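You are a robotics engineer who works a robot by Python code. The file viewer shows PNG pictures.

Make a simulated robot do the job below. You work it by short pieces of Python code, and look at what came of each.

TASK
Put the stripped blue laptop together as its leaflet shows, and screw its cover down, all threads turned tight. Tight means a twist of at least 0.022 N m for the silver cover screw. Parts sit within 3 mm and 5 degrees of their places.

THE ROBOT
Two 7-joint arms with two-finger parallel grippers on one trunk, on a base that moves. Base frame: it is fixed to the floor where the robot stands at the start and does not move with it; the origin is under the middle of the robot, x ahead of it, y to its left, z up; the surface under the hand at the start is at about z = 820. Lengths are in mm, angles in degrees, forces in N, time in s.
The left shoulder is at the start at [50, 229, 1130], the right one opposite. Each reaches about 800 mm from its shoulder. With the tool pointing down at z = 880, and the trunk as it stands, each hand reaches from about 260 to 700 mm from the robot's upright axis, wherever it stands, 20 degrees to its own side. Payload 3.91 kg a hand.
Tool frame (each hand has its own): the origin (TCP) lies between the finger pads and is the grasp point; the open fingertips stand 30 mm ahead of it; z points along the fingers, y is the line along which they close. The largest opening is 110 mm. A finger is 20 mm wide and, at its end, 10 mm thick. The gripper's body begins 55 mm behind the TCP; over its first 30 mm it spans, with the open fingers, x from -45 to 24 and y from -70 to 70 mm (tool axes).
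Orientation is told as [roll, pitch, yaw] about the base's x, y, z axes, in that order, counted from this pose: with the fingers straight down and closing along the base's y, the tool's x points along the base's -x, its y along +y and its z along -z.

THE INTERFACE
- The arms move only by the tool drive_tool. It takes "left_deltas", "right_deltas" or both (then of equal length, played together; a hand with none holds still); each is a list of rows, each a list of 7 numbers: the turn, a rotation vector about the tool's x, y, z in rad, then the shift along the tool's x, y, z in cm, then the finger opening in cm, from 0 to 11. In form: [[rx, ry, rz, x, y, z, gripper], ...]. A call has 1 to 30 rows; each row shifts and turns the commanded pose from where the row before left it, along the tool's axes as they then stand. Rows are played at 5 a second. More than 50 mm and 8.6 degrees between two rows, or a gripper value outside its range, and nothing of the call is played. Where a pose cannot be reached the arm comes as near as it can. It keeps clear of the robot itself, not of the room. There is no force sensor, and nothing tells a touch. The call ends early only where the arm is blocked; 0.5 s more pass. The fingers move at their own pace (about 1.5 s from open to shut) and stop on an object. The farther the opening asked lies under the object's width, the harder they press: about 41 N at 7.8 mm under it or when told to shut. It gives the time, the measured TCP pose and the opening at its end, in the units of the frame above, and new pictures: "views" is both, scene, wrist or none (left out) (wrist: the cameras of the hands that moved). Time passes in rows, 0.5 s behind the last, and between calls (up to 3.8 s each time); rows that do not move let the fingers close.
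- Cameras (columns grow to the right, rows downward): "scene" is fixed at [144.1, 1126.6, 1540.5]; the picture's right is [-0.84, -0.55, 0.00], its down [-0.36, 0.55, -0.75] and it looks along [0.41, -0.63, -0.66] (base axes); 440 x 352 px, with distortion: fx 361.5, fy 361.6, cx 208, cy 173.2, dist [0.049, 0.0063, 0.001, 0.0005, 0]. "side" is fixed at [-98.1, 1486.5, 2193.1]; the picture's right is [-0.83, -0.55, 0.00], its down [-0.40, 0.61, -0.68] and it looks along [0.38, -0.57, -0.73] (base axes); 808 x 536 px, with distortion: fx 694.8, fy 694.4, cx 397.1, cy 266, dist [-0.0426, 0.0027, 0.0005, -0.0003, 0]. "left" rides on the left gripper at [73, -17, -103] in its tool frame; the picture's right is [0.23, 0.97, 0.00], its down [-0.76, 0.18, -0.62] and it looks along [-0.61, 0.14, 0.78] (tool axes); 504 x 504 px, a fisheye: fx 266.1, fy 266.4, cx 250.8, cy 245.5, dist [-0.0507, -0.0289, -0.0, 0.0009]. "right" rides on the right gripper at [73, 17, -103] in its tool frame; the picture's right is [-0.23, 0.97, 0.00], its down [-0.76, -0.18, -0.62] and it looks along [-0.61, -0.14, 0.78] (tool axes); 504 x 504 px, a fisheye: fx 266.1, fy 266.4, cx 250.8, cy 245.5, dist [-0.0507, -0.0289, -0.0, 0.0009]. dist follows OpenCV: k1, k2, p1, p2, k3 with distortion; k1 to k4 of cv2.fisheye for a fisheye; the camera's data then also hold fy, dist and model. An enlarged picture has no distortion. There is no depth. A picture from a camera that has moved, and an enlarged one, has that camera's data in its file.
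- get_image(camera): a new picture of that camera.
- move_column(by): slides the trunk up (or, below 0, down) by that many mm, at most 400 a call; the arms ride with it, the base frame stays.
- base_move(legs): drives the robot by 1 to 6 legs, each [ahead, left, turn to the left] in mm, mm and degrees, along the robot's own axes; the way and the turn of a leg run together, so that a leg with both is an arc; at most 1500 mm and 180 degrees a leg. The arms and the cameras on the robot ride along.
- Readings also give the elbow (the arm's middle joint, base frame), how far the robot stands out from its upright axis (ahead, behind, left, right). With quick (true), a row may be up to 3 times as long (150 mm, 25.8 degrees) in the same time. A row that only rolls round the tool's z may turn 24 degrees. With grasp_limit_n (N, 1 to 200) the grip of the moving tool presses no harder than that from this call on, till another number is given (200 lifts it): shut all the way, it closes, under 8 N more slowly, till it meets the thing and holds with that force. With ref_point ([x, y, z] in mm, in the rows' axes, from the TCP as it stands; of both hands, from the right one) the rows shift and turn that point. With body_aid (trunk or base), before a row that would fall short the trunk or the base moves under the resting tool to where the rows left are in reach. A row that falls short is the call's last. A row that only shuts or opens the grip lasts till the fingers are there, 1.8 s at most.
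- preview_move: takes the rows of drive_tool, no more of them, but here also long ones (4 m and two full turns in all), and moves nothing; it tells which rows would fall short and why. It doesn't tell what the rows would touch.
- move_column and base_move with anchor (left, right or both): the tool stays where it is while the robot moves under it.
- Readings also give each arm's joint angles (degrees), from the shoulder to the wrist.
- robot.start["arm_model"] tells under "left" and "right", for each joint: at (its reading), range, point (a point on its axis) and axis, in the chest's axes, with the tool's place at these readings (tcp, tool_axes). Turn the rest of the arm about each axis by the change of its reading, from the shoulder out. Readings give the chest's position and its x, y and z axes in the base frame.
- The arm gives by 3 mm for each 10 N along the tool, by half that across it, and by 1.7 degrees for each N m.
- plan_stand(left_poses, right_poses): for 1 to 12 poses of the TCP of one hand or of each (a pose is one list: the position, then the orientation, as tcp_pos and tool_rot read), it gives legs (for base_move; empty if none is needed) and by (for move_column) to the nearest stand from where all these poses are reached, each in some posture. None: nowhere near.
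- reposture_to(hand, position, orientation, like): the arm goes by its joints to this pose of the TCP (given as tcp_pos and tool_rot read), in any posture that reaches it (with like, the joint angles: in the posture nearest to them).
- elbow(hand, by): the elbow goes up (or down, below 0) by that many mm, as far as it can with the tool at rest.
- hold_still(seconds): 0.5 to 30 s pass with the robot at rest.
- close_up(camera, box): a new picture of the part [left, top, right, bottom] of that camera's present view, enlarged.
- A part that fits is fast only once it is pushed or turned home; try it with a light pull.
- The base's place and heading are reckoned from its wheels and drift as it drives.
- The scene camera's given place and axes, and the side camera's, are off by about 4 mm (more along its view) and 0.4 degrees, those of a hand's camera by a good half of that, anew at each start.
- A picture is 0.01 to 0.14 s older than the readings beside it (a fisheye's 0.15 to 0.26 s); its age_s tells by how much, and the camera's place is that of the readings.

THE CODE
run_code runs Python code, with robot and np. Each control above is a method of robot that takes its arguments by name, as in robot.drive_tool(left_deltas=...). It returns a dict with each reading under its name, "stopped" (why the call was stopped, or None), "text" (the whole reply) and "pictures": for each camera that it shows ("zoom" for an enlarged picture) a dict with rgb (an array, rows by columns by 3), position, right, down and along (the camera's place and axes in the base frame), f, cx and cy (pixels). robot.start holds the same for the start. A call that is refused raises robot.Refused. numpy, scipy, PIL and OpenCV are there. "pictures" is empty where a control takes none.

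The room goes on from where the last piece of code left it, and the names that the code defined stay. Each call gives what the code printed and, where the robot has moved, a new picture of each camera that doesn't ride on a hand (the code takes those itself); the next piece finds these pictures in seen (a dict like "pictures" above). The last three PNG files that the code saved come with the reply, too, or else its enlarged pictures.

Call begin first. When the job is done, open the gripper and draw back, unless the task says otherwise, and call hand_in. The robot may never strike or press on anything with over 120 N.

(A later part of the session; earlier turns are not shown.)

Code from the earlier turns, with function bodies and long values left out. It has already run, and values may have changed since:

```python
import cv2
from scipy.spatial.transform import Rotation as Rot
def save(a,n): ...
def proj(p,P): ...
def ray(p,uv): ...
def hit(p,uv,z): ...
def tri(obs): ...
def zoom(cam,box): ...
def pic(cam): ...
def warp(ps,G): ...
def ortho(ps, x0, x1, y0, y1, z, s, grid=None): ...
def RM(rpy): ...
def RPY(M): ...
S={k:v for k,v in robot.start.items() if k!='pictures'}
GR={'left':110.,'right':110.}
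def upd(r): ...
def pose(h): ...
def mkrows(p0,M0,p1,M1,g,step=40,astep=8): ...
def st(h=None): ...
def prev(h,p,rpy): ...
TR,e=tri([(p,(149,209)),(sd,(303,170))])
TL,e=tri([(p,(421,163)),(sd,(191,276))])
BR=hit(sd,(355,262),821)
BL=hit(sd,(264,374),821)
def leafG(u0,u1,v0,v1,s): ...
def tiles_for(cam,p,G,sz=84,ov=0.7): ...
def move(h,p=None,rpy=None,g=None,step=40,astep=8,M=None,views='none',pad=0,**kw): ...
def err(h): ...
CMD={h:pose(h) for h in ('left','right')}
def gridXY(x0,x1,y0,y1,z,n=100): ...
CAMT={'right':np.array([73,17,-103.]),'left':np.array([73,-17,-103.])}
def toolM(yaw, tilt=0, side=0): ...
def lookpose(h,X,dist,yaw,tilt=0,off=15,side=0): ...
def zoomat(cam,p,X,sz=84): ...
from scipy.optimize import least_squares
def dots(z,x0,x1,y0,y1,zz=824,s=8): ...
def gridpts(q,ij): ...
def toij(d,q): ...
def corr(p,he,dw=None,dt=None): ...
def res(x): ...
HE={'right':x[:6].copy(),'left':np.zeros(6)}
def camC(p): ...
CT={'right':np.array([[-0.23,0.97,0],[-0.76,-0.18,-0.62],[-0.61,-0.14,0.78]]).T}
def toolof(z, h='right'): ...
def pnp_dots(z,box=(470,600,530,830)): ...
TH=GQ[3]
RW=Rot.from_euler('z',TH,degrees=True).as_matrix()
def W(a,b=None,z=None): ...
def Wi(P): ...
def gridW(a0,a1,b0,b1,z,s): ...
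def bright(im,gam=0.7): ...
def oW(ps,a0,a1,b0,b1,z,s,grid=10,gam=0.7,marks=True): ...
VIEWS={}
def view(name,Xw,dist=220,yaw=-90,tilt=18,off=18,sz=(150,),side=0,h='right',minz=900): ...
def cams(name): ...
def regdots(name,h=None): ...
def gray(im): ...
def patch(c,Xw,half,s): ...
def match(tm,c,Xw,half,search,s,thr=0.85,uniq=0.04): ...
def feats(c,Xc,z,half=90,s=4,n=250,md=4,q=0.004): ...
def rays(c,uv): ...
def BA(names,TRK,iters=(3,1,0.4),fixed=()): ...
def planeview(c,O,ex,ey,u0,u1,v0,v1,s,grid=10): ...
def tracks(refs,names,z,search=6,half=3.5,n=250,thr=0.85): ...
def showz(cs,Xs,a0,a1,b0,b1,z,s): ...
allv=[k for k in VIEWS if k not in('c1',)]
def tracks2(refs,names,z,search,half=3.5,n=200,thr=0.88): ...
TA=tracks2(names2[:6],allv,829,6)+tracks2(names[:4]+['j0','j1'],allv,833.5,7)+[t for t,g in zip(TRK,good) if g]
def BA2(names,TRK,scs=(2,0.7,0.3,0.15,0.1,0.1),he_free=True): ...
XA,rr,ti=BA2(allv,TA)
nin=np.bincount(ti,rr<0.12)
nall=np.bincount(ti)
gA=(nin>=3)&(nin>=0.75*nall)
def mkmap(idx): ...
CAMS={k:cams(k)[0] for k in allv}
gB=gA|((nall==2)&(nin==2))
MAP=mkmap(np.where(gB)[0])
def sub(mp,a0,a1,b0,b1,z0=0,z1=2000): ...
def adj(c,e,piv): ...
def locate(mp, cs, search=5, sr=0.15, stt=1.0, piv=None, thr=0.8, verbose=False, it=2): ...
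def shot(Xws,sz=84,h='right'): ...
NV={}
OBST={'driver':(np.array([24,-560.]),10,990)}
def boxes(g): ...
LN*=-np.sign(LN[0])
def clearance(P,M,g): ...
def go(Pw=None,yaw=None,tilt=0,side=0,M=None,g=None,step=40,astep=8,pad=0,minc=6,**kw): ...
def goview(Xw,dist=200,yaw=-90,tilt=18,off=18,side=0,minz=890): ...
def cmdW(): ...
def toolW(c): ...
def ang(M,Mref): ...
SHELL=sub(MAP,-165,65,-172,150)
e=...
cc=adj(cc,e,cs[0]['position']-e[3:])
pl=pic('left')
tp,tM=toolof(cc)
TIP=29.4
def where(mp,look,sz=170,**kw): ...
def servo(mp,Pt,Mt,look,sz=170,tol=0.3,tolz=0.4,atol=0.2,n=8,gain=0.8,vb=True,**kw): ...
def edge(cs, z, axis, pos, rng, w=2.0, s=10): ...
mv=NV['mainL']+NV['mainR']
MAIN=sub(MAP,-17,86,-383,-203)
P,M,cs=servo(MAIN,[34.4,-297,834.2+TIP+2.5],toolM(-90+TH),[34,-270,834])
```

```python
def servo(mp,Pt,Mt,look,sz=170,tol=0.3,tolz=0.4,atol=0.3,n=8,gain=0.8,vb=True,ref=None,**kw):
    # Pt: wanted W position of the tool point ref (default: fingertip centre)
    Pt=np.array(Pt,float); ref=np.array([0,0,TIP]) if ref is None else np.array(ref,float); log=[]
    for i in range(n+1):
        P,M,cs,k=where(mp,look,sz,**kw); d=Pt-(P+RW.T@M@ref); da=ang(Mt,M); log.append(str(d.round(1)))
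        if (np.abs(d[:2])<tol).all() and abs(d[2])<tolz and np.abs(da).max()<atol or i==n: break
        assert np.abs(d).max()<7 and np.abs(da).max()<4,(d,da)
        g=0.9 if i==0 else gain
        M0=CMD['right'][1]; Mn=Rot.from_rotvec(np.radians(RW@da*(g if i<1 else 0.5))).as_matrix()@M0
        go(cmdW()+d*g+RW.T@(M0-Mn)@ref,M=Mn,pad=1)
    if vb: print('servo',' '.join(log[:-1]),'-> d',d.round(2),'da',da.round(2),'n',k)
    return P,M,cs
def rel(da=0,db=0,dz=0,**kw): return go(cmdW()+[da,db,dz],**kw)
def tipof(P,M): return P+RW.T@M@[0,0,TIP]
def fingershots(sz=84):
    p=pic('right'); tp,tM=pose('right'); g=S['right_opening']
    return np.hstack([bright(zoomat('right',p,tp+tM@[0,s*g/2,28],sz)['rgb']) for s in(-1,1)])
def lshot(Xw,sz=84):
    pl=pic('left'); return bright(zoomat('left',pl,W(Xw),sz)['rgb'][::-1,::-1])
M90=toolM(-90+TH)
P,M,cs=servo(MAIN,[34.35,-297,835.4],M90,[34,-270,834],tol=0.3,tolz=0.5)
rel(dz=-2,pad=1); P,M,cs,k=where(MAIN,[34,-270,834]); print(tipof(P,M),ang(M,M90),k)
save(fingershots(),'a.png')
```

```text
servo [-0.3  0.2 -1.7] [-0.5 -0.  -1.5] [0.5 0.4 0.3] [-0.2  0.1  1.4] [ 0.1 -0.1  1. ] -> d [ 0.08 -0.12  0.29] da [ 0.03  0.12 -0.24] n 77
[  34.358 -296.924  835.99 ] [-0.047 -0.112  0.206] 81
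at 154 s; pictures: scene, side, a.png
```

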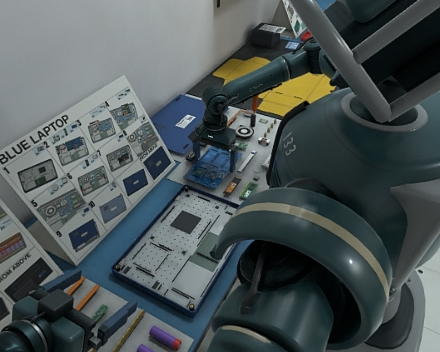

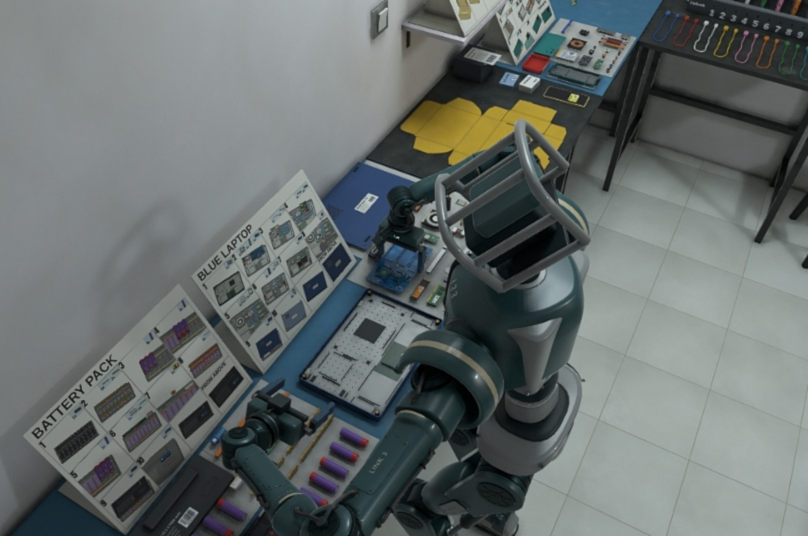

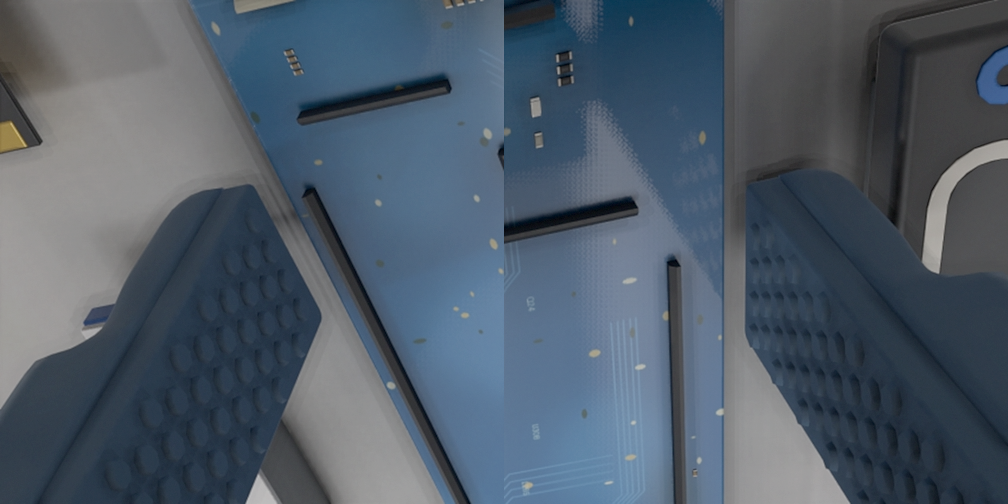

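```python
def rep(tag,mp=None,look=None):
    P,M,cs,k=where(mp or MAIN,look or [34,-270,834]); print(tag,'t',S['time'],'cmd',(cmdW()-[0,0,TIP]).round(1),'vis',tipof(P,M).round(2),ang(M,M90).round(2),'read',(Wi(pose('right')[0])-[0,0,TIP]).round(1),S['chest position'],cs[0]['age_s'])
rep('now')
for i in range(3): upd(robot.hold_still(seconds=0.7)); rep('hold')
rel(dz=4); rep('+4')
for i in range(2): upd(robot.hold_still(seconds=0.7)); rep('hold')
for j in range(3):
    rel(dz=-1.5,pad=3); rep('-1.5'); upd(robot.hold_still(seconds=1.0)); rep('hold')
```

```text
now t 154.3 cmd [  33.1 -297.3  833.9] vis [  34.36 -296.92  835.99] [-0.05 -0.11  0.21] read [  34.8 -296.7  834.4] [150.8, 668.3, 1195.5] 0.228
hold t 155.0 cmd [  33.1 -297.3  833.9] vis [  34.25 -296.83  834.13] [-0.04 -0.1   0.23] read [  34.8 -296.5  834.4] [150.8, 668.3, 1195.5] 0.229
hold t 155.7 cmd [  33.1 -297.3  833.9] vis [  34.29 -296.83  834.18] [-0.05 -0.11  0.23] read [  34.8 -296.5  834.5] [150.8, 668.3, 1195.5] 0.231
hold t 156.4 cmd [  33.1 -297.3  833.9] vis [  34.27 -296.87  834.16] [-0.06 -0.09  0.22] read [  34.8 -296.6  834.5] [150.8, 668.3, 1195.5] 0.233
+4 t 156.9 cmd [  33.1 -297.3  837.9] vis [  34.27 -296.7   834.69] [-0.05 -0.08  0.2 ] read [  34.8 -294.8  838.4] [150.8, 668.4, 1195.5] 0.234
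hold t 157.6 cmd [  33.1 -297.3  837.9] vis [  34.72 -295.5   838.26] [-0.05 -0.1   0.22] read [  34.7 -295.1  838.2] [150.8, 668.3, 1195.5] 0.236
hold t 158.3 cmd [  33.1 -297.3  837.9] vis [  34.62 -295.56  838.11] [-0.06 -0.09  0.22] read [  34.7 -295.1  838.1] [150.8, 668.3, 1195.5] 0.238
-1.5 t 159.2 cmd [  33.1 -297.3  836.4] vis [  35.12 -296.42  837.08] [-0.02 -0.12  0.23] read [  36.  -296.7  837.5] [150.8, 668.3, 1195.5] 0.241
hold t 160.2 cmd [  33.1 -297.3  836.4] vis [  35.13 -296.47  837.16] [-0.02 -0.13  0.21] read [  36.  -296.8  837.6] [150.8, 668.3, 1195.5] 0.243
-1.5 t 161.1 cmd [  33.1 -297.3  834.9] vis [  35.07 -296.55  835.04] [-0.03 -0.11  0.22] read [  35.6 -297.   836.1] [150.8, 668.3, 1195.5] 0.246
hold t 162.1 cmd [  33.1 -297.3  834.9] vis [  35.14 -296.47  835.19] [-0.02 -0.13  0.22] read [  35.7 -297.   836.3] [150.8, 668.3, 1195.5] 0.248
-1.5 t 163.0 cmd [  33.1 -297.3  833.4] vis [  34.22 -297.05  833.11] [-0.01 -0.07  0.2 ] read [  34.2 -296.1  833.7] [150.8, 668.3, 1195.5] 0.217
hold t 164.0 cmd [  33.1 -297.3  833.4] vis [  34.29 -296.94  833.2 ] [-0.01 -0.1   0.23] read [  34.2 -296.   833.8] [150.8, 668.3, 1195.5] 0.22
at 164 s; pictures: scene, side, 502_zoom.png, 505_zoom.png, 508_zoom.png
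```

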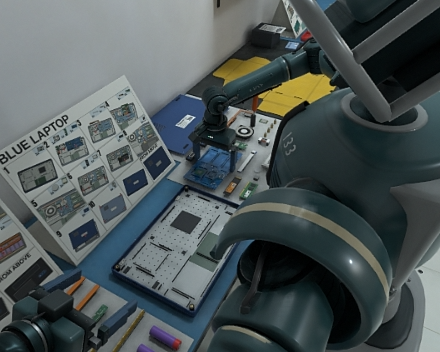

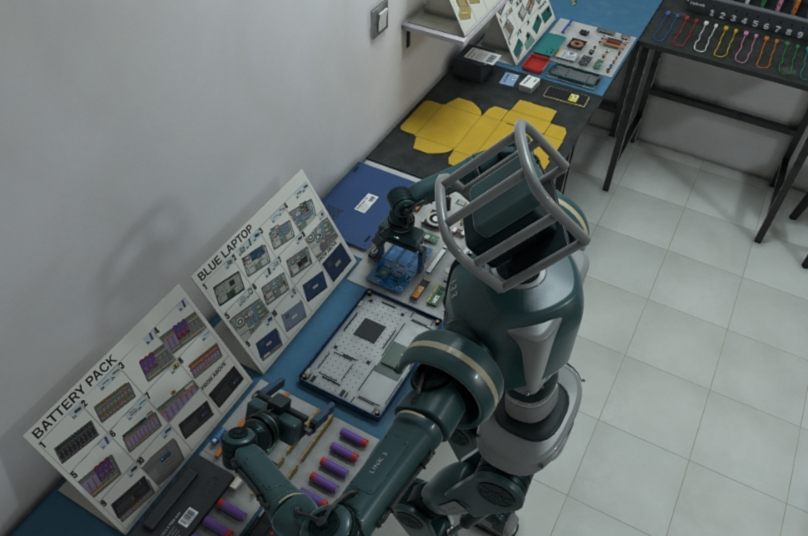

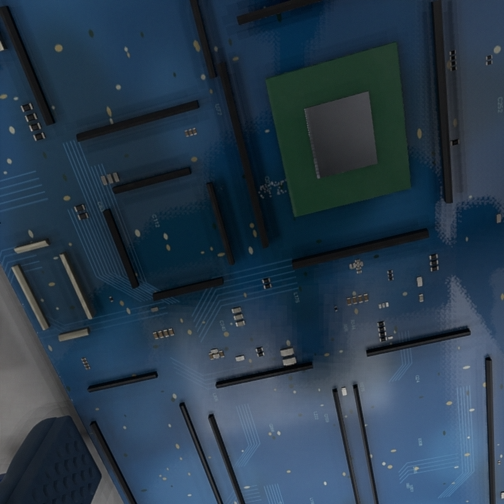

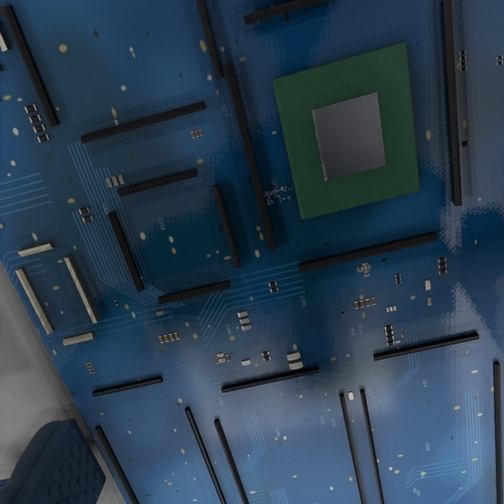

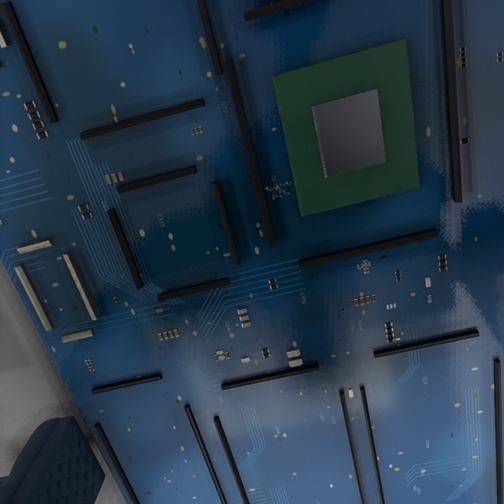

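```python
def servo(mp,Pt,Mt,look,sz=170,tol=0.3,tolz=0.4,atol=0.3,n=10,gain=0.6,vb=True,ref=None,**kw):
    Pt=np.array(Pt,float); ref=np.array([0,0,TIP]) if ref is None else np.array(ref,float); log=[]; tol=np.ones(2)*tol
    for i in range(n+1):
        P,M,cs,k=where(mp,look,sz,**kw); d=Pt-(P+RW.T@M@ref); da=ang(Mt,M); log.append(str(d.round(1)))
        if (np.abs(d[:2])<tol).all() and abs(d[2])<tolz and np.abs(da).max()<atol or i==n: break
        assert np.abs(d).max()<7 and np.abs(da).max()<4,(d,da)
        dd=d*gain+(1-gain)*np.sign(d)*np.maximum(0,np.abs(d)-0.8)
        M0=CMD['right'][1]; Mn=Rot.from_rotvec(np.radians(RW@(da*0.5+0.5*np.sign(da)*np.maximum(0,np.abs(da)-0.2)))).as_matrix()@M0
        go(cmdW()+dd+RW.T@(M0-Mn)@ref,M=Mn,pad=3)
    if vb: print('servo',' '.join(log[:-1]),'-> d',d.round(2),'da',da.round(2),'n',k,'' if i<n else 'NOT CONVERGED')
    return P,M,cs
def grip(g,f=None,pad=6):
    kw={} if f is None else dict(grasp_limit_n=f)
    move('right',g=g,pad=pad,**kw); return S['right_opening']
rel(dz=-1.4,pad=3); rep('down')
print(grip(104,12)); rep('gripped')
rel(dz=6,step=3,pad=3); P,M,cs,k=where(MAIN,[34,-270,834],search=9,stt=8); print('in hand',tipof(P,M),ang(M,M90),k,S['right_opening'])
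save(np.hstack([fingershots(),lshot([34,-297,840])]),'a.png')
```

```text
down t 164.9 cmd [  33.1 -297.3  832. ] vis [  33.75 -296.02  832.17] [ 0.01 -0.1   0.22] read [  33.8 -294.7  832.6] [150.8, 668.3, 1195.5] 0.222
107.7
gripped t 166.7 cmd [  33.1 -297.3  832. ] vis [  34.44 -296.46  832.23] [-0.03 -0.13 -0.05] read [  34.1 -295.1  832.7] [150.8, 668.3, 1195.5] 0.227
in hand [  34.254 -296.426  838.242] [ 0.037 -0.144 -0.07 ] 82 103.4
at 168 s; pictures: scene, side, a.png
```

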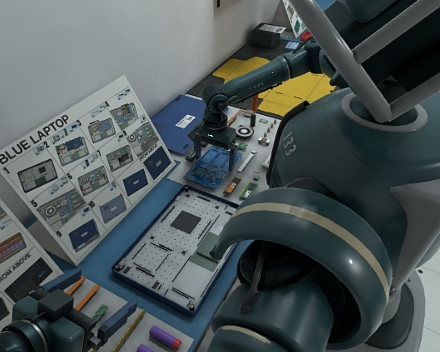

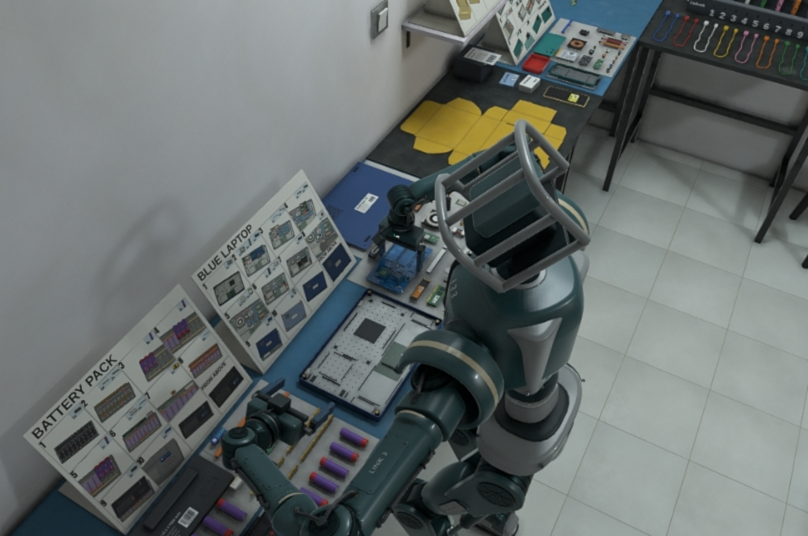

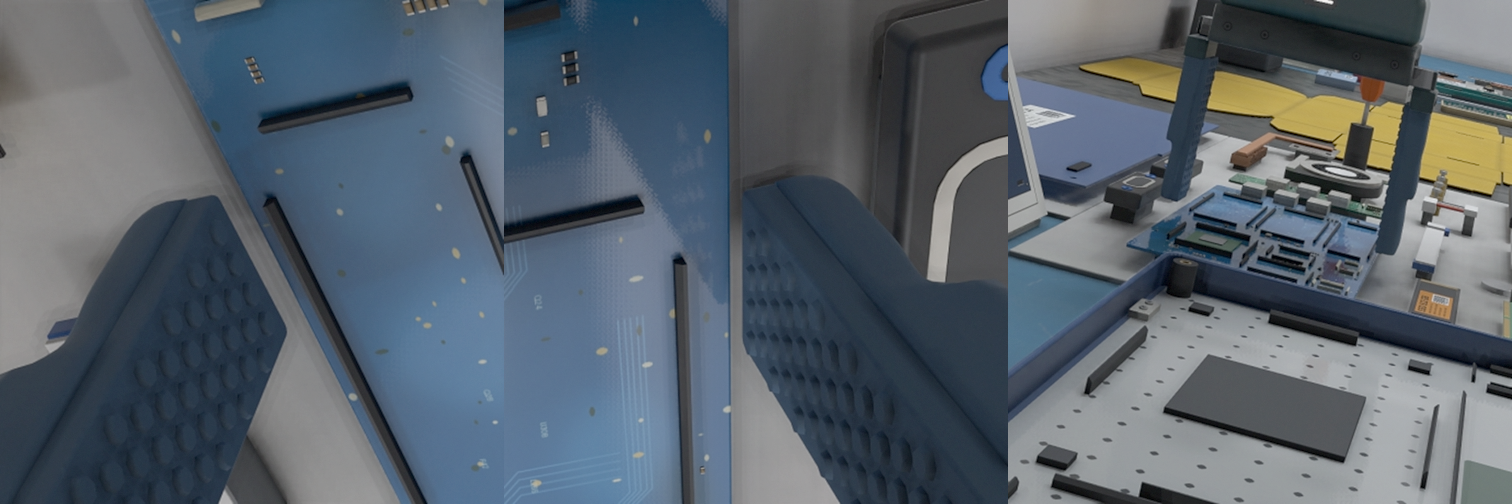

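```python
print(grip(110))
P,M,cs=servo(MAIN,[34.35,-297,835.6],M90,[34,-270,834],tol=(0.25,0.8),tolz=0.8)
rel(dz=-2.5,pad=3); rep('down')
P,M,cs,k=where(MAIN,[34,-270,834]); assert tipof(P,M)[2]<834
rel(dz=830.2-tipof(P,M)[2],pad=3); rep('down')
print(grip(102,18,pad=10)); rep('gripped')
rel(dz=4,step=1,pad=3); P,M,cs,k=where(MAIN,[34,-270,834],search=9,stt=8); print('in hand',tipof(P,M),ang(M,M90),k,S['right_opening'])
save(np.hstack([fingershots(),lshot([34,-297,840])]),'a.png')
```

```text
109.5
servo [ 0.1 -0.5 -2.6] -> d [-0.22  0.05 -0.11] da [0.06 0.13 0.07] n 79 
down t 171.9 cmd [  33.1 -297.6  833.2] vis [  34.59 -296.99  833.25] [-0.04 -0.13 -0.06] read [  35.3 -296.1  833.6] [150.8, 668.3, 1195.5] 0.241
down t 172.8 cmd [  33.1 -297.6  830.2] vis [  34.64 -296.86  830.22] [ 0.02 -0.13 -0.07] read [  34.8 -297.3  830.7] [150.8, 668.3, 1195.5] 0.243
107.6
gripped t 175.4 cmd [  33.1 -297.6  830.2] vis [  34.43 -296.8   830.29] [-0.01 -0.16 -0.05] read [  34.8 -297.3  830.8] [150.8, 668.3, 1195.5] 0.217
in hand [  34.418 -296.814  830.27 ] [-0.039 -0.154 -0.048] 75 107.6
at 177 s; pictures: scene, side, a.png
```

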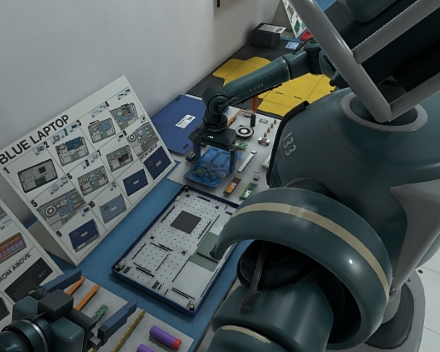

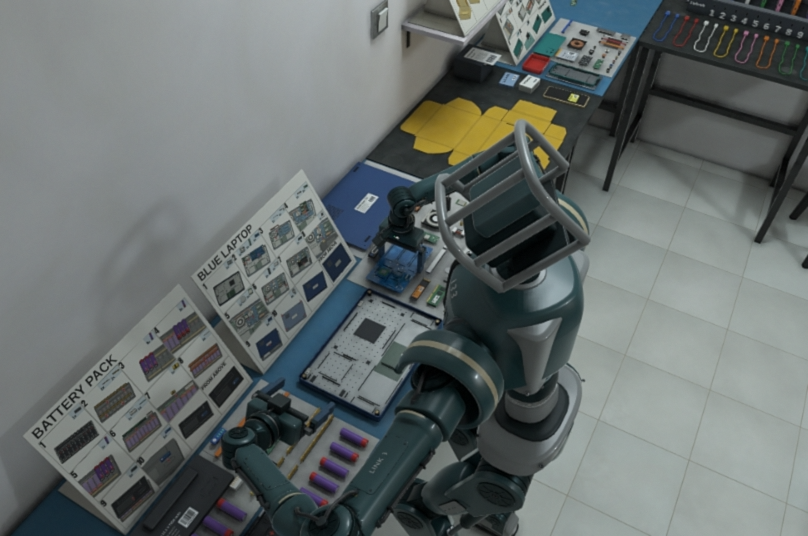

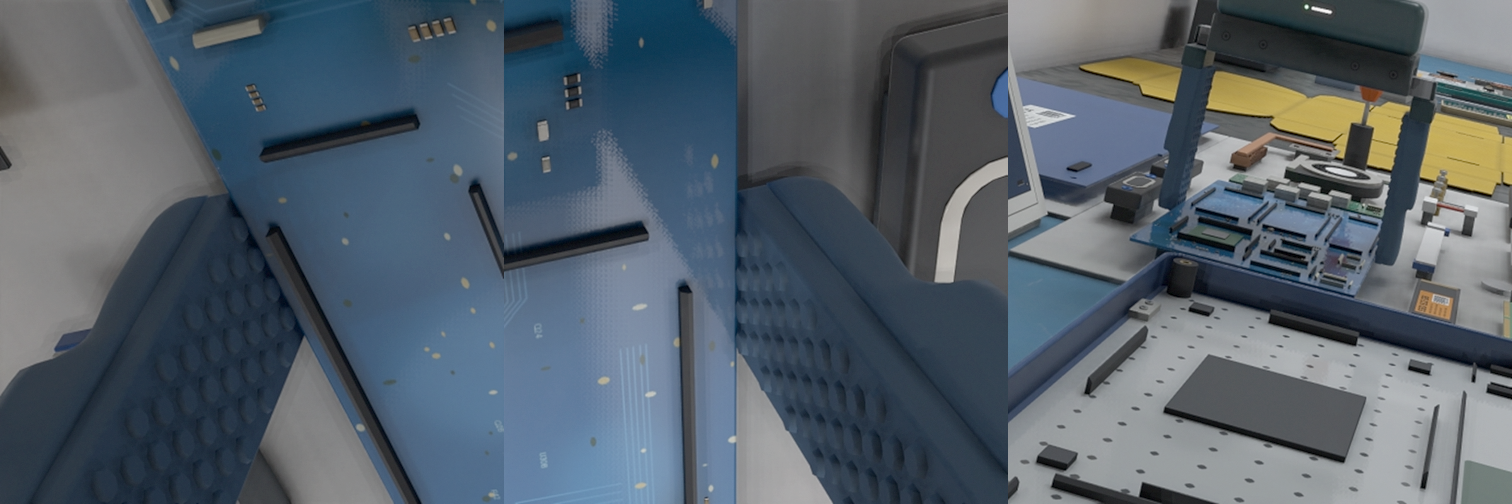

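```python
def ribc(c,z,axis,pos,lo,hi):
    # rib at (axis)=pos running lo..hi on the other axis: centre across, centre along
    s=10; box=(pos-2.2,pos+2.2,lo-3,hi+3) if axis==0 else (lo-3,hi+3,pos-2.2,pos+2.2)
    im=gray(warp([c],gridW(*box,z,s))); im=im if axis==0 else im.T
    pr=np.median(im[:,40:-40],1); bg=np.percentile(pr,75); w=np.clip((bg-pr)/(bg-pr.min()),0,1); w[w<0.3]=0
    cen=(w*np.arange(len(w))).sum()/w.sum(); i=int(round(cen)); al=im[i-3:i+4].mean(0); th=(bg+pr.min())/2; idx=np.where(al<th)[0]
    return round(pos+2.2-cen/s,2),round(hi+3-(idx[0]+idx[-1])/2/s,2),round((idx[-1]-idx[0])/s,1)
RIBS={'main':[(0,46,-93,-28.5),(0,-64,-93,-28.5),(1,32,-28,10),(1,-153.3,-28,10)],'fan':[(0,39.8,45,96),(0,-25.8,45,96),(1,103.4,-18.6,32.2),(1,37.3,-18.6,32.2)],
'io':[(0,43.9,118,132.6),(0,-57.8,118,132.6),(1,110.1,-32,17.8)],'hdd':[(0,-74.4,21.6,101.2),(0,-146,21.6,101.2),(1,112.4,-138.3,-82.5)],'bat':[(0,-73.4,-123,-8.4),(0,-147,-123,-8.4),(1,-138.4,-139,-81.7)],
'spL':[(0,-76.4,120,136),(0,-132.2,120,136),(1,116.9,-126,-83)],'spR':[(0,-76.4,-162,-146),(0,-132.2,-162,-146),(1,-143,-126,-83)]}
for k,rs_ in RIBS.items():
    for ax,pos,lo,hi in rs_:
        X=[pos,(lo+hi)/2,831] if ax==0 else [(lo+hi)/2,pos,831]
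        o=sorted(['s%d'%i for i in range(6)],key=lambda v:np.linalg.norm(Wi(VIEWS[v]['X'])[:2]-X[:2]))
        print(k,'a=' if ax==0 else 'b=',[float(q) for q in ribc(CAMS[o[0]],831.5 if k in('main','io') else 830.8,ax,pos,lo,hi)],end='; ')
    print()
rel(dz=45,step=8,pad=0); go([-9,-65,905],step=20,pad=3)
p=pic('right'); save(bright(p['rgb']),'a.png'); print(S['right_opening'])
```

```text
main a= [46.13, -61.3, 65.4]; main a= [-64.35, -62.25, 67.3]; main b= [32.61, -9.35, 38.3]; main b= [-154.07, -9.4, 38.0]; 
fan a= [40.07, 71.0, 51.4]; fan a= [-26.34, 71.05, 51.3]; fan b= [104.42, 6.7, 51.4]; fan b= [37.88, 6.7, 51.2]; 
io a= [44.16, 127.3, 16.6]; io a= [-58.25, 126.35, 14.7]; io b= [111.06, -7.5, 50.6]; 
hdd a= [-75.0, 62.0, 80.4]; hdd a= [-147.15, 62.15, 80.3]; hdd b= [113.46, -111.35, 56.5]; 
bat a= [-74.0, -64.35, 117.9]; bat a= [-148.14, -64.4, 118.0]; bat b= [-138.95, -111.45, 57.9]; 
spL a= [-77.03, 129.25, 16.3]; spL a= [-133.28, 129.25, 16.3]; spL b= [117.97, -105.35, 43.3]; 
spR a= [-77.06, -154.95, 16.3]; spR a= [-133.3, -154.95, 16.3]; spR b= [-143.35, -105.35, 43.3]; 
107.6
at 182 s; pictures: scene, side, a.png
```

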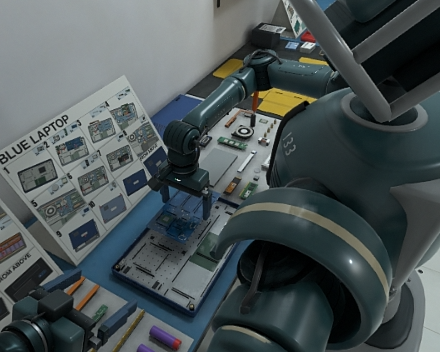

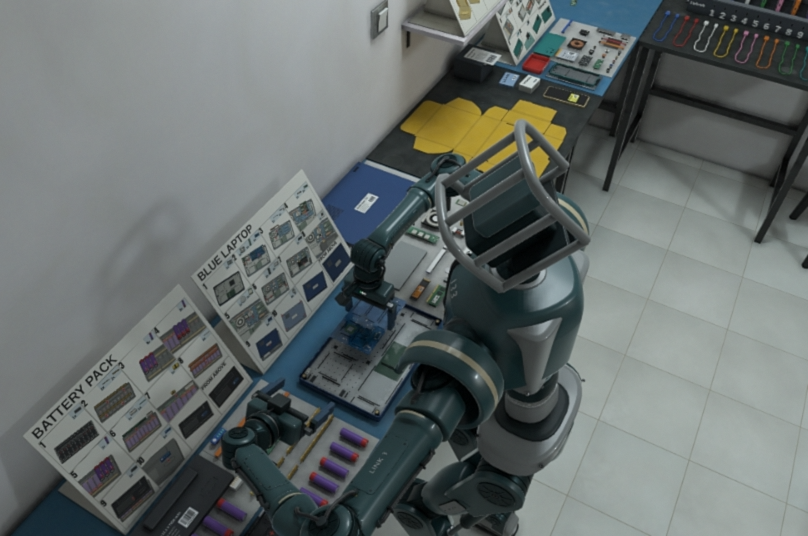

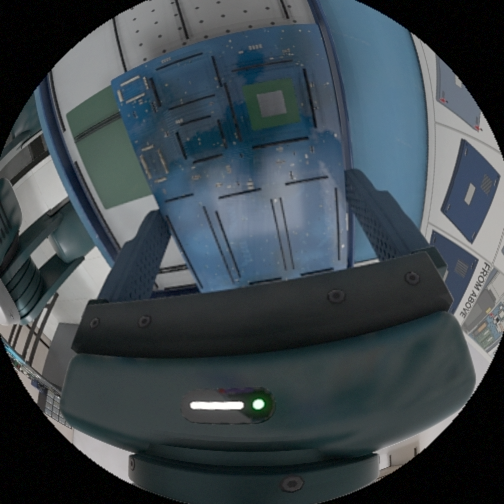

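```python
def camat(c,Pw,M,h='right'):
    he=HE[h]; C=M@CT[h]; pos=W(Pw)+M@CAMT[h]+C@he[3:6]; C=C@Rot.from_rotvec(np.radians(he[:3])).as_matrix()
    q=dict(c); q['position']=pos; q['right'],q['down'],q['along']=C.T; return q
def handshots(G,looks,sz=130):
    # looks: points in the part's survey frame; G=(Pw,M) tool pose in that frame
    p=pic('right'); pv=camat(p,*G)
    if np.ndim(looks)==1: looks=[looks]
    return [camat(zoomat('right',pv,W(X),sz),*G) for X in looks]
def inhand(mp,G,looks,sz=130,sr=2,stt=2,search=4,**kw):
    cs=handshots(G,looks,sz); cs,n,e=locate(mp,cs,search=search,sr=sr,stt=stt,piv=W(tipof(*G)),**kw)
    G2=toolW(cs[0]); print('in hand: tip',tipof(*G2).round(2),'ang',ang(G2[1],G[1]).round(2),'n',n,'open',S['right_opening']); return G2,cs
def refof(G,Xc): return G[1].T@RW@(np.array(Xc,float)-G[0])
def Rz(d): return Rot.from_euler('z',d,degrees=True).as_matrix()
G=(P.copy(),M.copy())
G,cs=inhand(MAIN,G,[[34,-240,834],[34,-320,834]],170)
Xc=[34.35,-292.98,832.6]; ref=refof(G,Xc); Mt=Rz(0.05)@G[1]; print(ref)
go(np.array([-9.2,-60.75,831.4+22])-RW.T@Mt@ref,M=Mt,step=8,pad=3)
LK=[[-35,52,830],[25,52,830],[-100,15,830]]
P,M,cs=servo(SHELL,[-9.2,-60.75,831.4+22],Mt,LK,110,tol=0.5,tolz=1,ref=ref,verbose=True)
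save(np.hstack([bright(c['rgb']) for c in cs]),'a.png'); save(np.hstack([fingershots(100),lshot([-9,-40,845],110)]),'b.png')
```

```text
in hand: tip [  34.46 -296.81  830.34] ang [ 0.05  0.   -0.04] n 144 open 107.6
[ 3.832 -0.109 27.134]
locate n 100 of 106 med 0.025 e [ 0.01 -0.02  0.05  0.19 -0.56 -0.41]
locate n 110 of 116 med 0.023 e [ 0.03  0.04 -0.09 -0.54 -0.09  1.01]
servo [-0.7 -1.1  0.4] -> d [ 0.21 -0.41 -0.55] da [-0.01 -0.1  -0.1 ] n 110
at 184 s; pictures: scene, side, a.png, b.png
```

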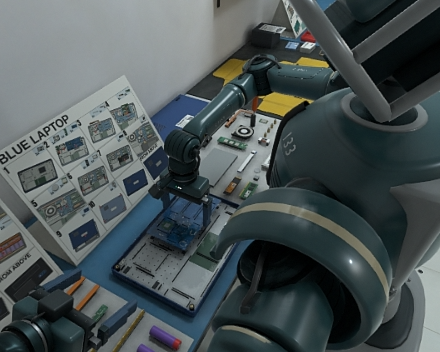

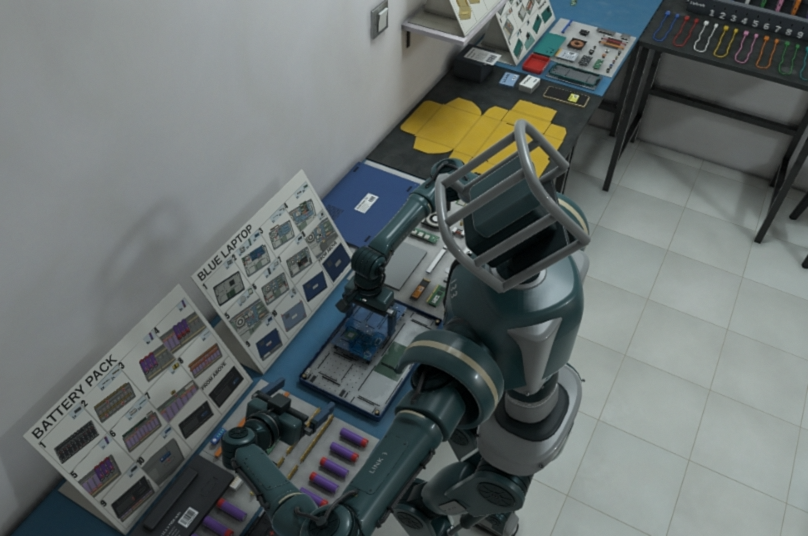

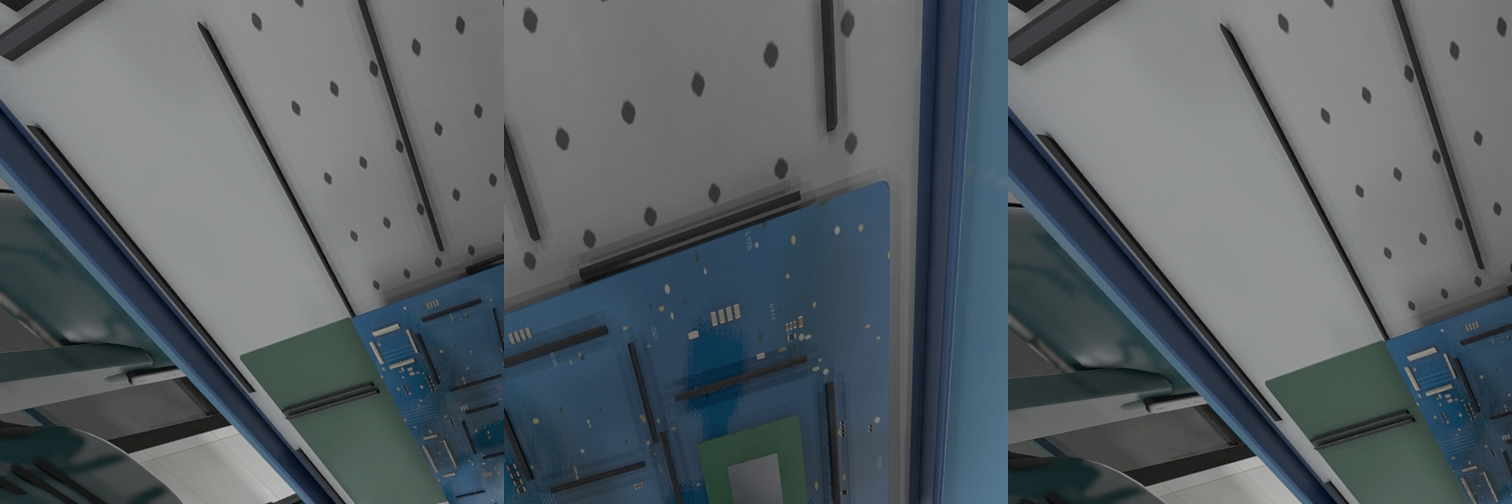

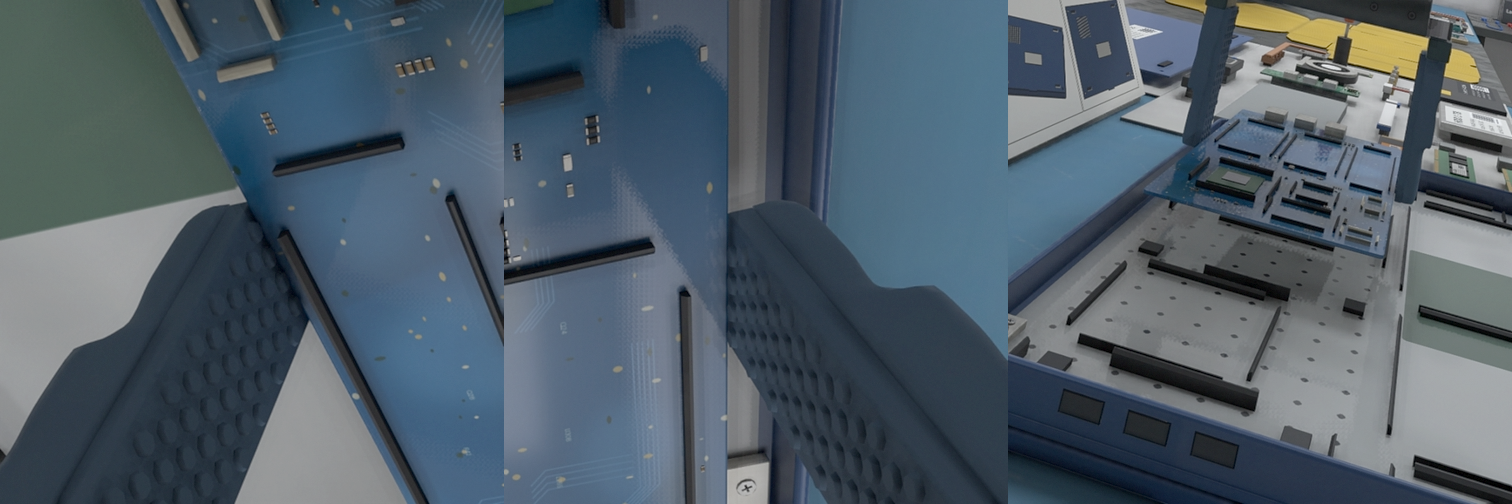

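```python
LK=[[5,50,830],[-80,25,830]]
rel(dz=-14,step=3,pad=3)
P,M,cs=servo(SHELL,[-9.2,-60.75,838],Mt,LK,110,tol=0.4,tolz=0.7,ref=ref)
P,M,cs=servo(SHELL,[-9.2,-60.75,836.4],Mt,LK,110,tol=0.28,tolz=0.5,atol=0.18,ref=ref,n=12)
print(tipof(P,M))
G2,_=inhand(MAIN,G,[[34,-240,834]],170)
save(np.hstack([fingershots(100),lshot([-9,-40,835],100)]),'b.png')
```

```text
servo [ 0.4 -0.4 -1.2] -> d [-0.1   0.38  0.07] da [-0.01 -0.1  -0.11] n 68 
servo [-0.1  0.4 -1.5] [ 0.4 -0.4 -0.1] [ 0.4 -0.5 -0.2] [-0.1  0.5 -0.9] [ 0.3 -0.1 -0.5] [-0.4 -0.1 -0.3] [ 0.4  0.1 -0.3] [-0.7  0.3 -0.1] -> d [-0.23  0.18 -0.11] da [ 0.05 -0.04  0.13] n 65 
[ -8.868 -64.766 834.245]
in hand: tip [  34.47 -296.82  830.33] ang [ 0.03 -0.01  0.  ] n 90 open 107.6
at 194 s; pictures: scene, side, b.png
```

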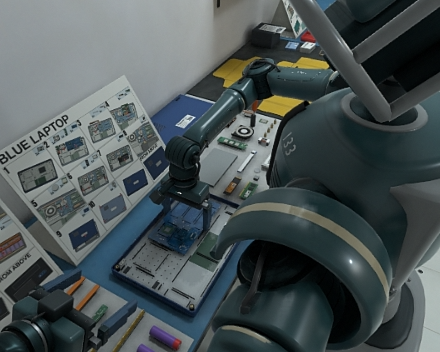

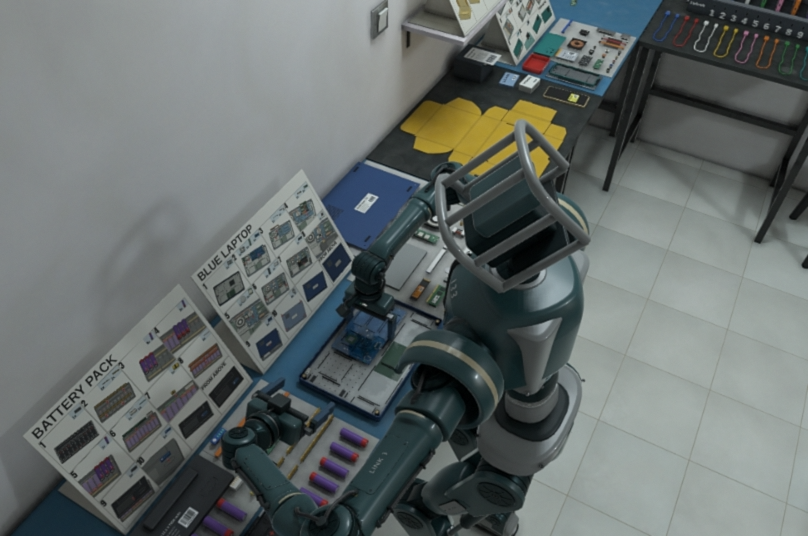

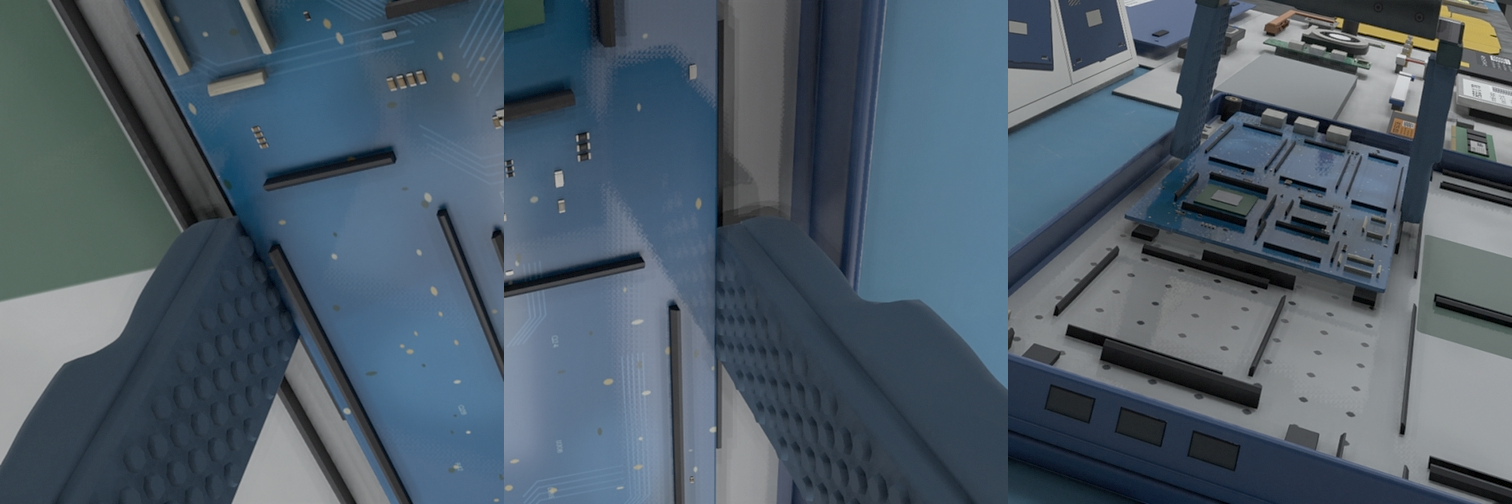

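```python
def xform(c,Xfrom,Xto,Rm):
    # rigid move of a camera: the point Xfrom (W) goes to Xto (W), turned by Rm (base axes)
    q=dict(c); q['position']=W(Xto)+Rm@(c['position']-W(Xfrom))
    for k in('right','down','along'): q[k]=Rm@c[k]
    return q
def partpose(mp,Xc,Xt,cs,yaw=0,search=4,sr=2,stt=2,**kw):
    Rm=Rz(yaw); c2=[xform(c,Xt,Xc,Rm.T) for c in cs]
    c3,n,e=locate(mp,c2,search=search,sr=sr,stt=stt,piv=W(Xc),**kw)
    Rn=camC(cs[0])@camC(c3[0]).T; Xn=Wi(cs[0]['position']+Rn@(W(Xc)-c3[0]['position']))
    print('part at',Xn.round(2),'off',(Xn-Xt).round(2),'ang',ang(Rn,Rm).round(2),'n',n); return Xn,Rn
print(grip(110,pad=6))
rel(dz=20,step=4); 
goview([-9,-20,833],230,tilt=12,off=14); move('right',pad=2)
cs,n,e=locate(SHELL,shot([[-20,50,830],[-9,-10,833],[-60,-60,833]],150),verbose=True)
XmainT,RmainT=partpose(MAIN,Xc,np.array([-9.2,-60.75,831.4]),cs)
save(np.hstack([bright(cs[0]['rgb']),bright(cs[2]['rgb']),lshot([-9,-20,835],84)]),'b.png')
```

```text
109.9
locate n 108 of 186 med 0.096 e [ 0.11 -0.04  0.02 -1.3  -1.42  0.28]
part at [ -8.75 -61.06 831.42] off [ 0.45 -0.31  0.02] ang [-0.16  0.12  0.07] n 256
at 198 s; pictures: scene, side, b.png
```

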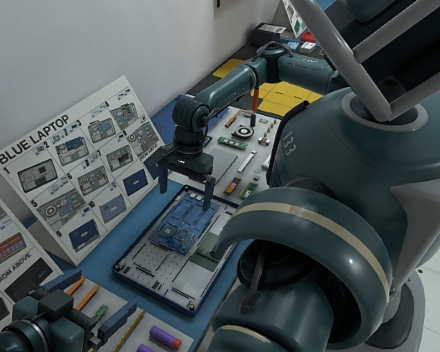

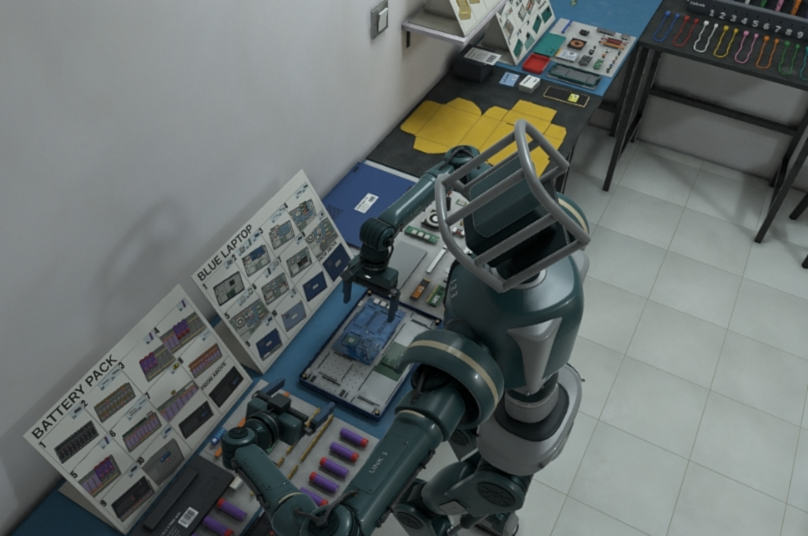

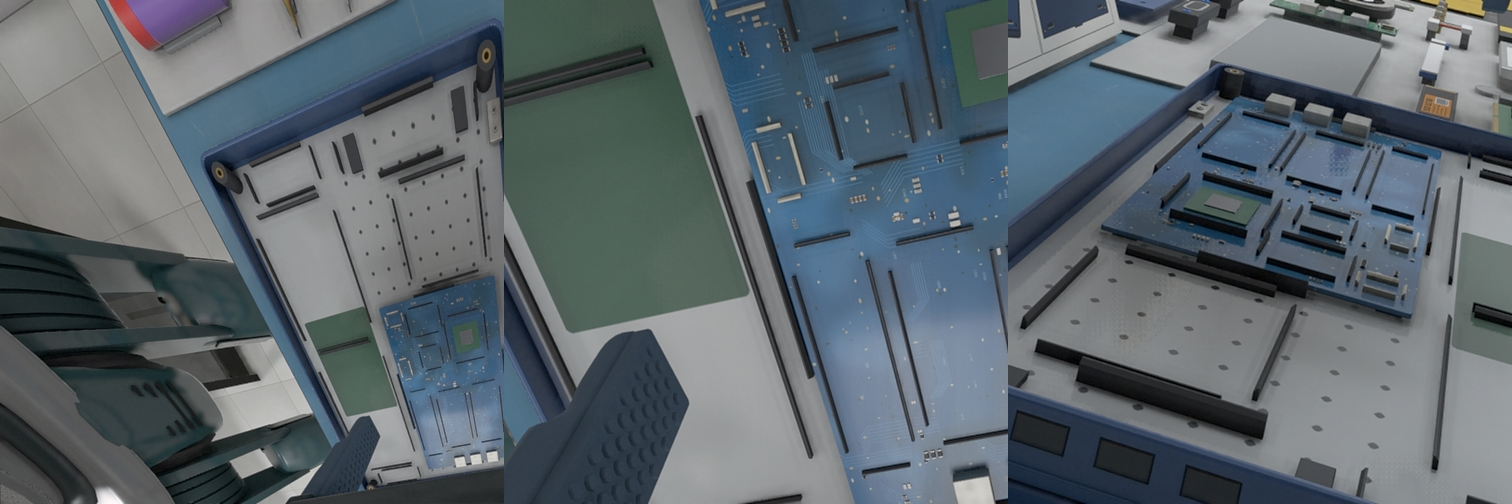

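```python
def movemap(mp,Xc,Xn,Rn): return [(Wi(W(Xn)+Rn@(W(X)-W(Xc))),tm) for X,tm in mp]
XcMain=np.array(Xc)
SHELL=[m for m in SHELL if not(-66<m[0][0]<48 and -156<m[0][1]<35)]
MAINP=movemap(MAIN,XcMain,XmainT,RmainT)
MATM=[m for m in MAP if m[0][1]<-190 and not(-22<m[0][0]<91 and -388<m[0][1]<-198)]
go([20,-300,1040],-90,tilt=0)
goview([28,-490,841],300,tilt=10,off=10)
NV['fan'],n,e=locate(MATM,shot([[28,-490,841],[20,-430,835],[-40,-500,838]],[70,100,100]),verbose=True)
goview([24,-560,900],300,tilt=-40,off=15)
NV['drv1'],n,e=locate(MATM,shot([[24,-560,870],[24,-560,945],[20,-460,835]],[84,84,130]),verbose=True)
A=oW(NV['fan'][0],-12,68,-532,-452,841,9,10)
for X,tm in sub(MAP,-8,64,-528,-458): cv2.putText(A,'.%.1f'%(X[2]-800),(int((-452-X[1])*9)-2,int((68-X[0])*9)),0,0.4,(255,0,0),1)
B=planeview(NV['drv1'][:2],W(24,-560,0),RW@[1,0,0],np.array([0,0,-1.]),-30,30,-995,-815,4)
save(np.hstack([A,B]),'a.png')
```

```text
locate n 52 of 82 med 0.146 e [-0.1   0.11  0.01  0.56  0.02 -0.18]
locate n 62 of 94 med 0.135 e [ 0.01  0.16 -0.04 -0.32 -0.66 -1.33]
at 205 s; pictures: scene, side, a.png
```

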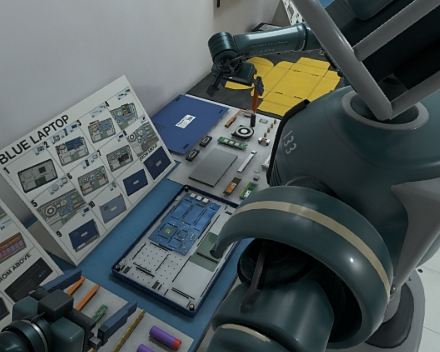

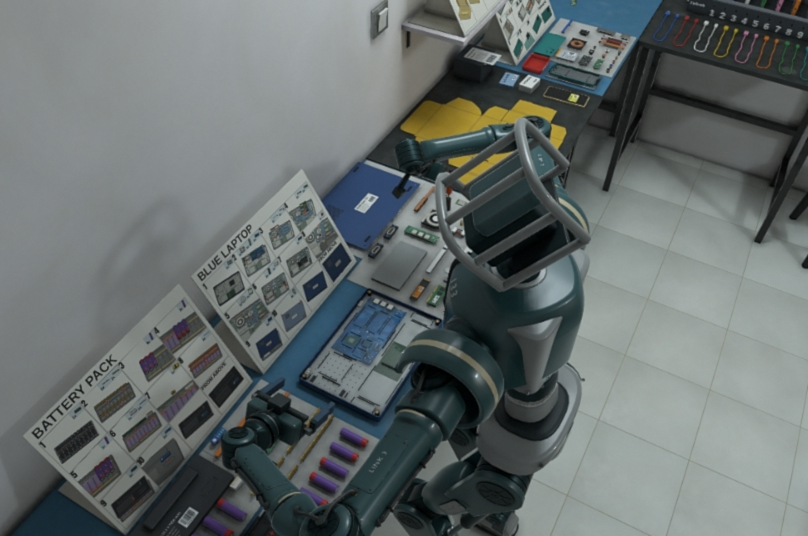

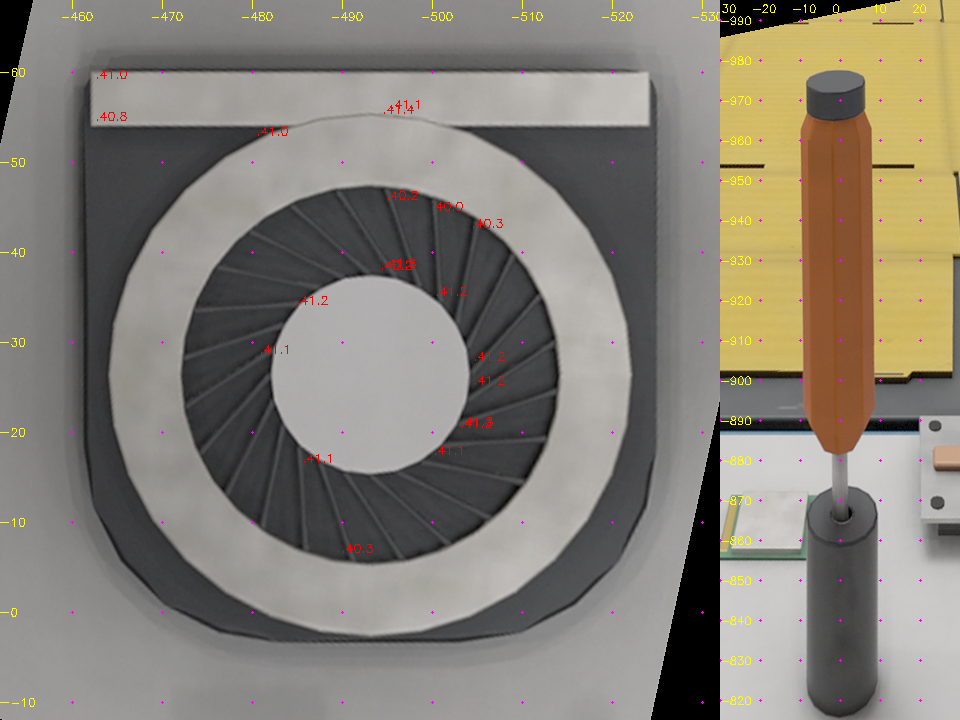

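```python
OBST['driver']=(np.array([24,-560.]),9,977)
def ptsmap(c,pts,half=3.5):
    out=[]
    for X in pts:
        tm,ok=patch(c,X,half,4)
        if ok.all(): out.append((np.array(X,float),tm))
    return out
def planarmap(c,z,a0,a1,b0,b1,n=80,md=3,q=0.01,half=3.5):
    h=max(a1-a0,b1-b0)/2+6; F=feats(c,[(a0+a1)/2,(b0+b1)/2],z,half=round(h),n=400,md=md,q=q)
    F=[X for X in F if a0<=X[0]<=a1 and b0<=X[1]<=b1][:n]; return ptsmap(c,F,half)
FAN=ptsmap(NV['fan'][0],[m[0] for m in sub(MAP,-8,64,-528,-458)]+[[54,-524,841.1],[60,-524,841.1]]+[[26.4+11*np.cos(t),-493.1+11*np.sin(t),841.15] for t in np.arange(0,6.28,0.5)])
def pick(mp,tipX,Mg,gopen,gclose,force,look,ztop,sz=150,wmp=None,tol=0.4,lift=4,hov=25):
    tipX=np.array(tipX,float); wmp=wmp or mp; off=RW.T@Mg@[0,0,TIP]
    go(np.r_[tipX[:2],ztop+hov]-off,M=Mg,g=gopen,pad=4)
    servo(wmp,np.r_[tipX[:2],ztop+hov],Mg,look,sz,tol=1.5,tolz=2,atol=0.6)
    rel(dz=-(hov-2.5),step=8,pad=3)
    servo(wmp,np.r_[tipX[:2],ztop+2.5],Mg,look,sz,tol=0.6,tolz=1)
    P,M,cs,k=where(wmp,look,sz); rel(dz=tipX[2]-tipof(P,M)[2],step=3,pad=3)
    P,M,cs=servo(wmp,tipX,Mg,look,sz,tol=tol,tolz=0.35)
    print('grip',grip(gclose,force,pad=10))
    G=(P,M); rel(dz=lift,step=1,pad=3)
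    return G
go([28.6,-440,920],-90,g=76)
G=pick(FAN,[28.6,-491.5,835.6],M90,76,56,15,[26,-478,841],841,wmp=FAN+sub(MATM,-20,90,-440,-405))
G,cs=inhand(FAN,G,[26,-485,841],130,sr=1)
save(np.hstack([bright(cs[0]['rgb']),lshot([28,-493,860],84)]),'b.png')
```

```text
servo  -> d [-1.44 -1.35 -1.07] da [ 0.03 -0.06 -0.12] n 25 
servo [-1.5 -0.8 -0.5] [-0.7 -0.8 -0.7] -> d [-0.54 -0.54  0.43] da [-0.1   0.03 -0.12] n 23 
servo [-1.  -0.1  0.1] [-0.1  0.4  0.3] -> d [-0.14  0.27  0.06] da [-0.07  0.16 -0.03] n 23 
grip 63.3
in hand: tip [  28.39 -492.13  834.95] ang [-0.11 -0.07 -0.32] n 25 open 63.3
at 219 s; pictures: scene, side, b.png
```

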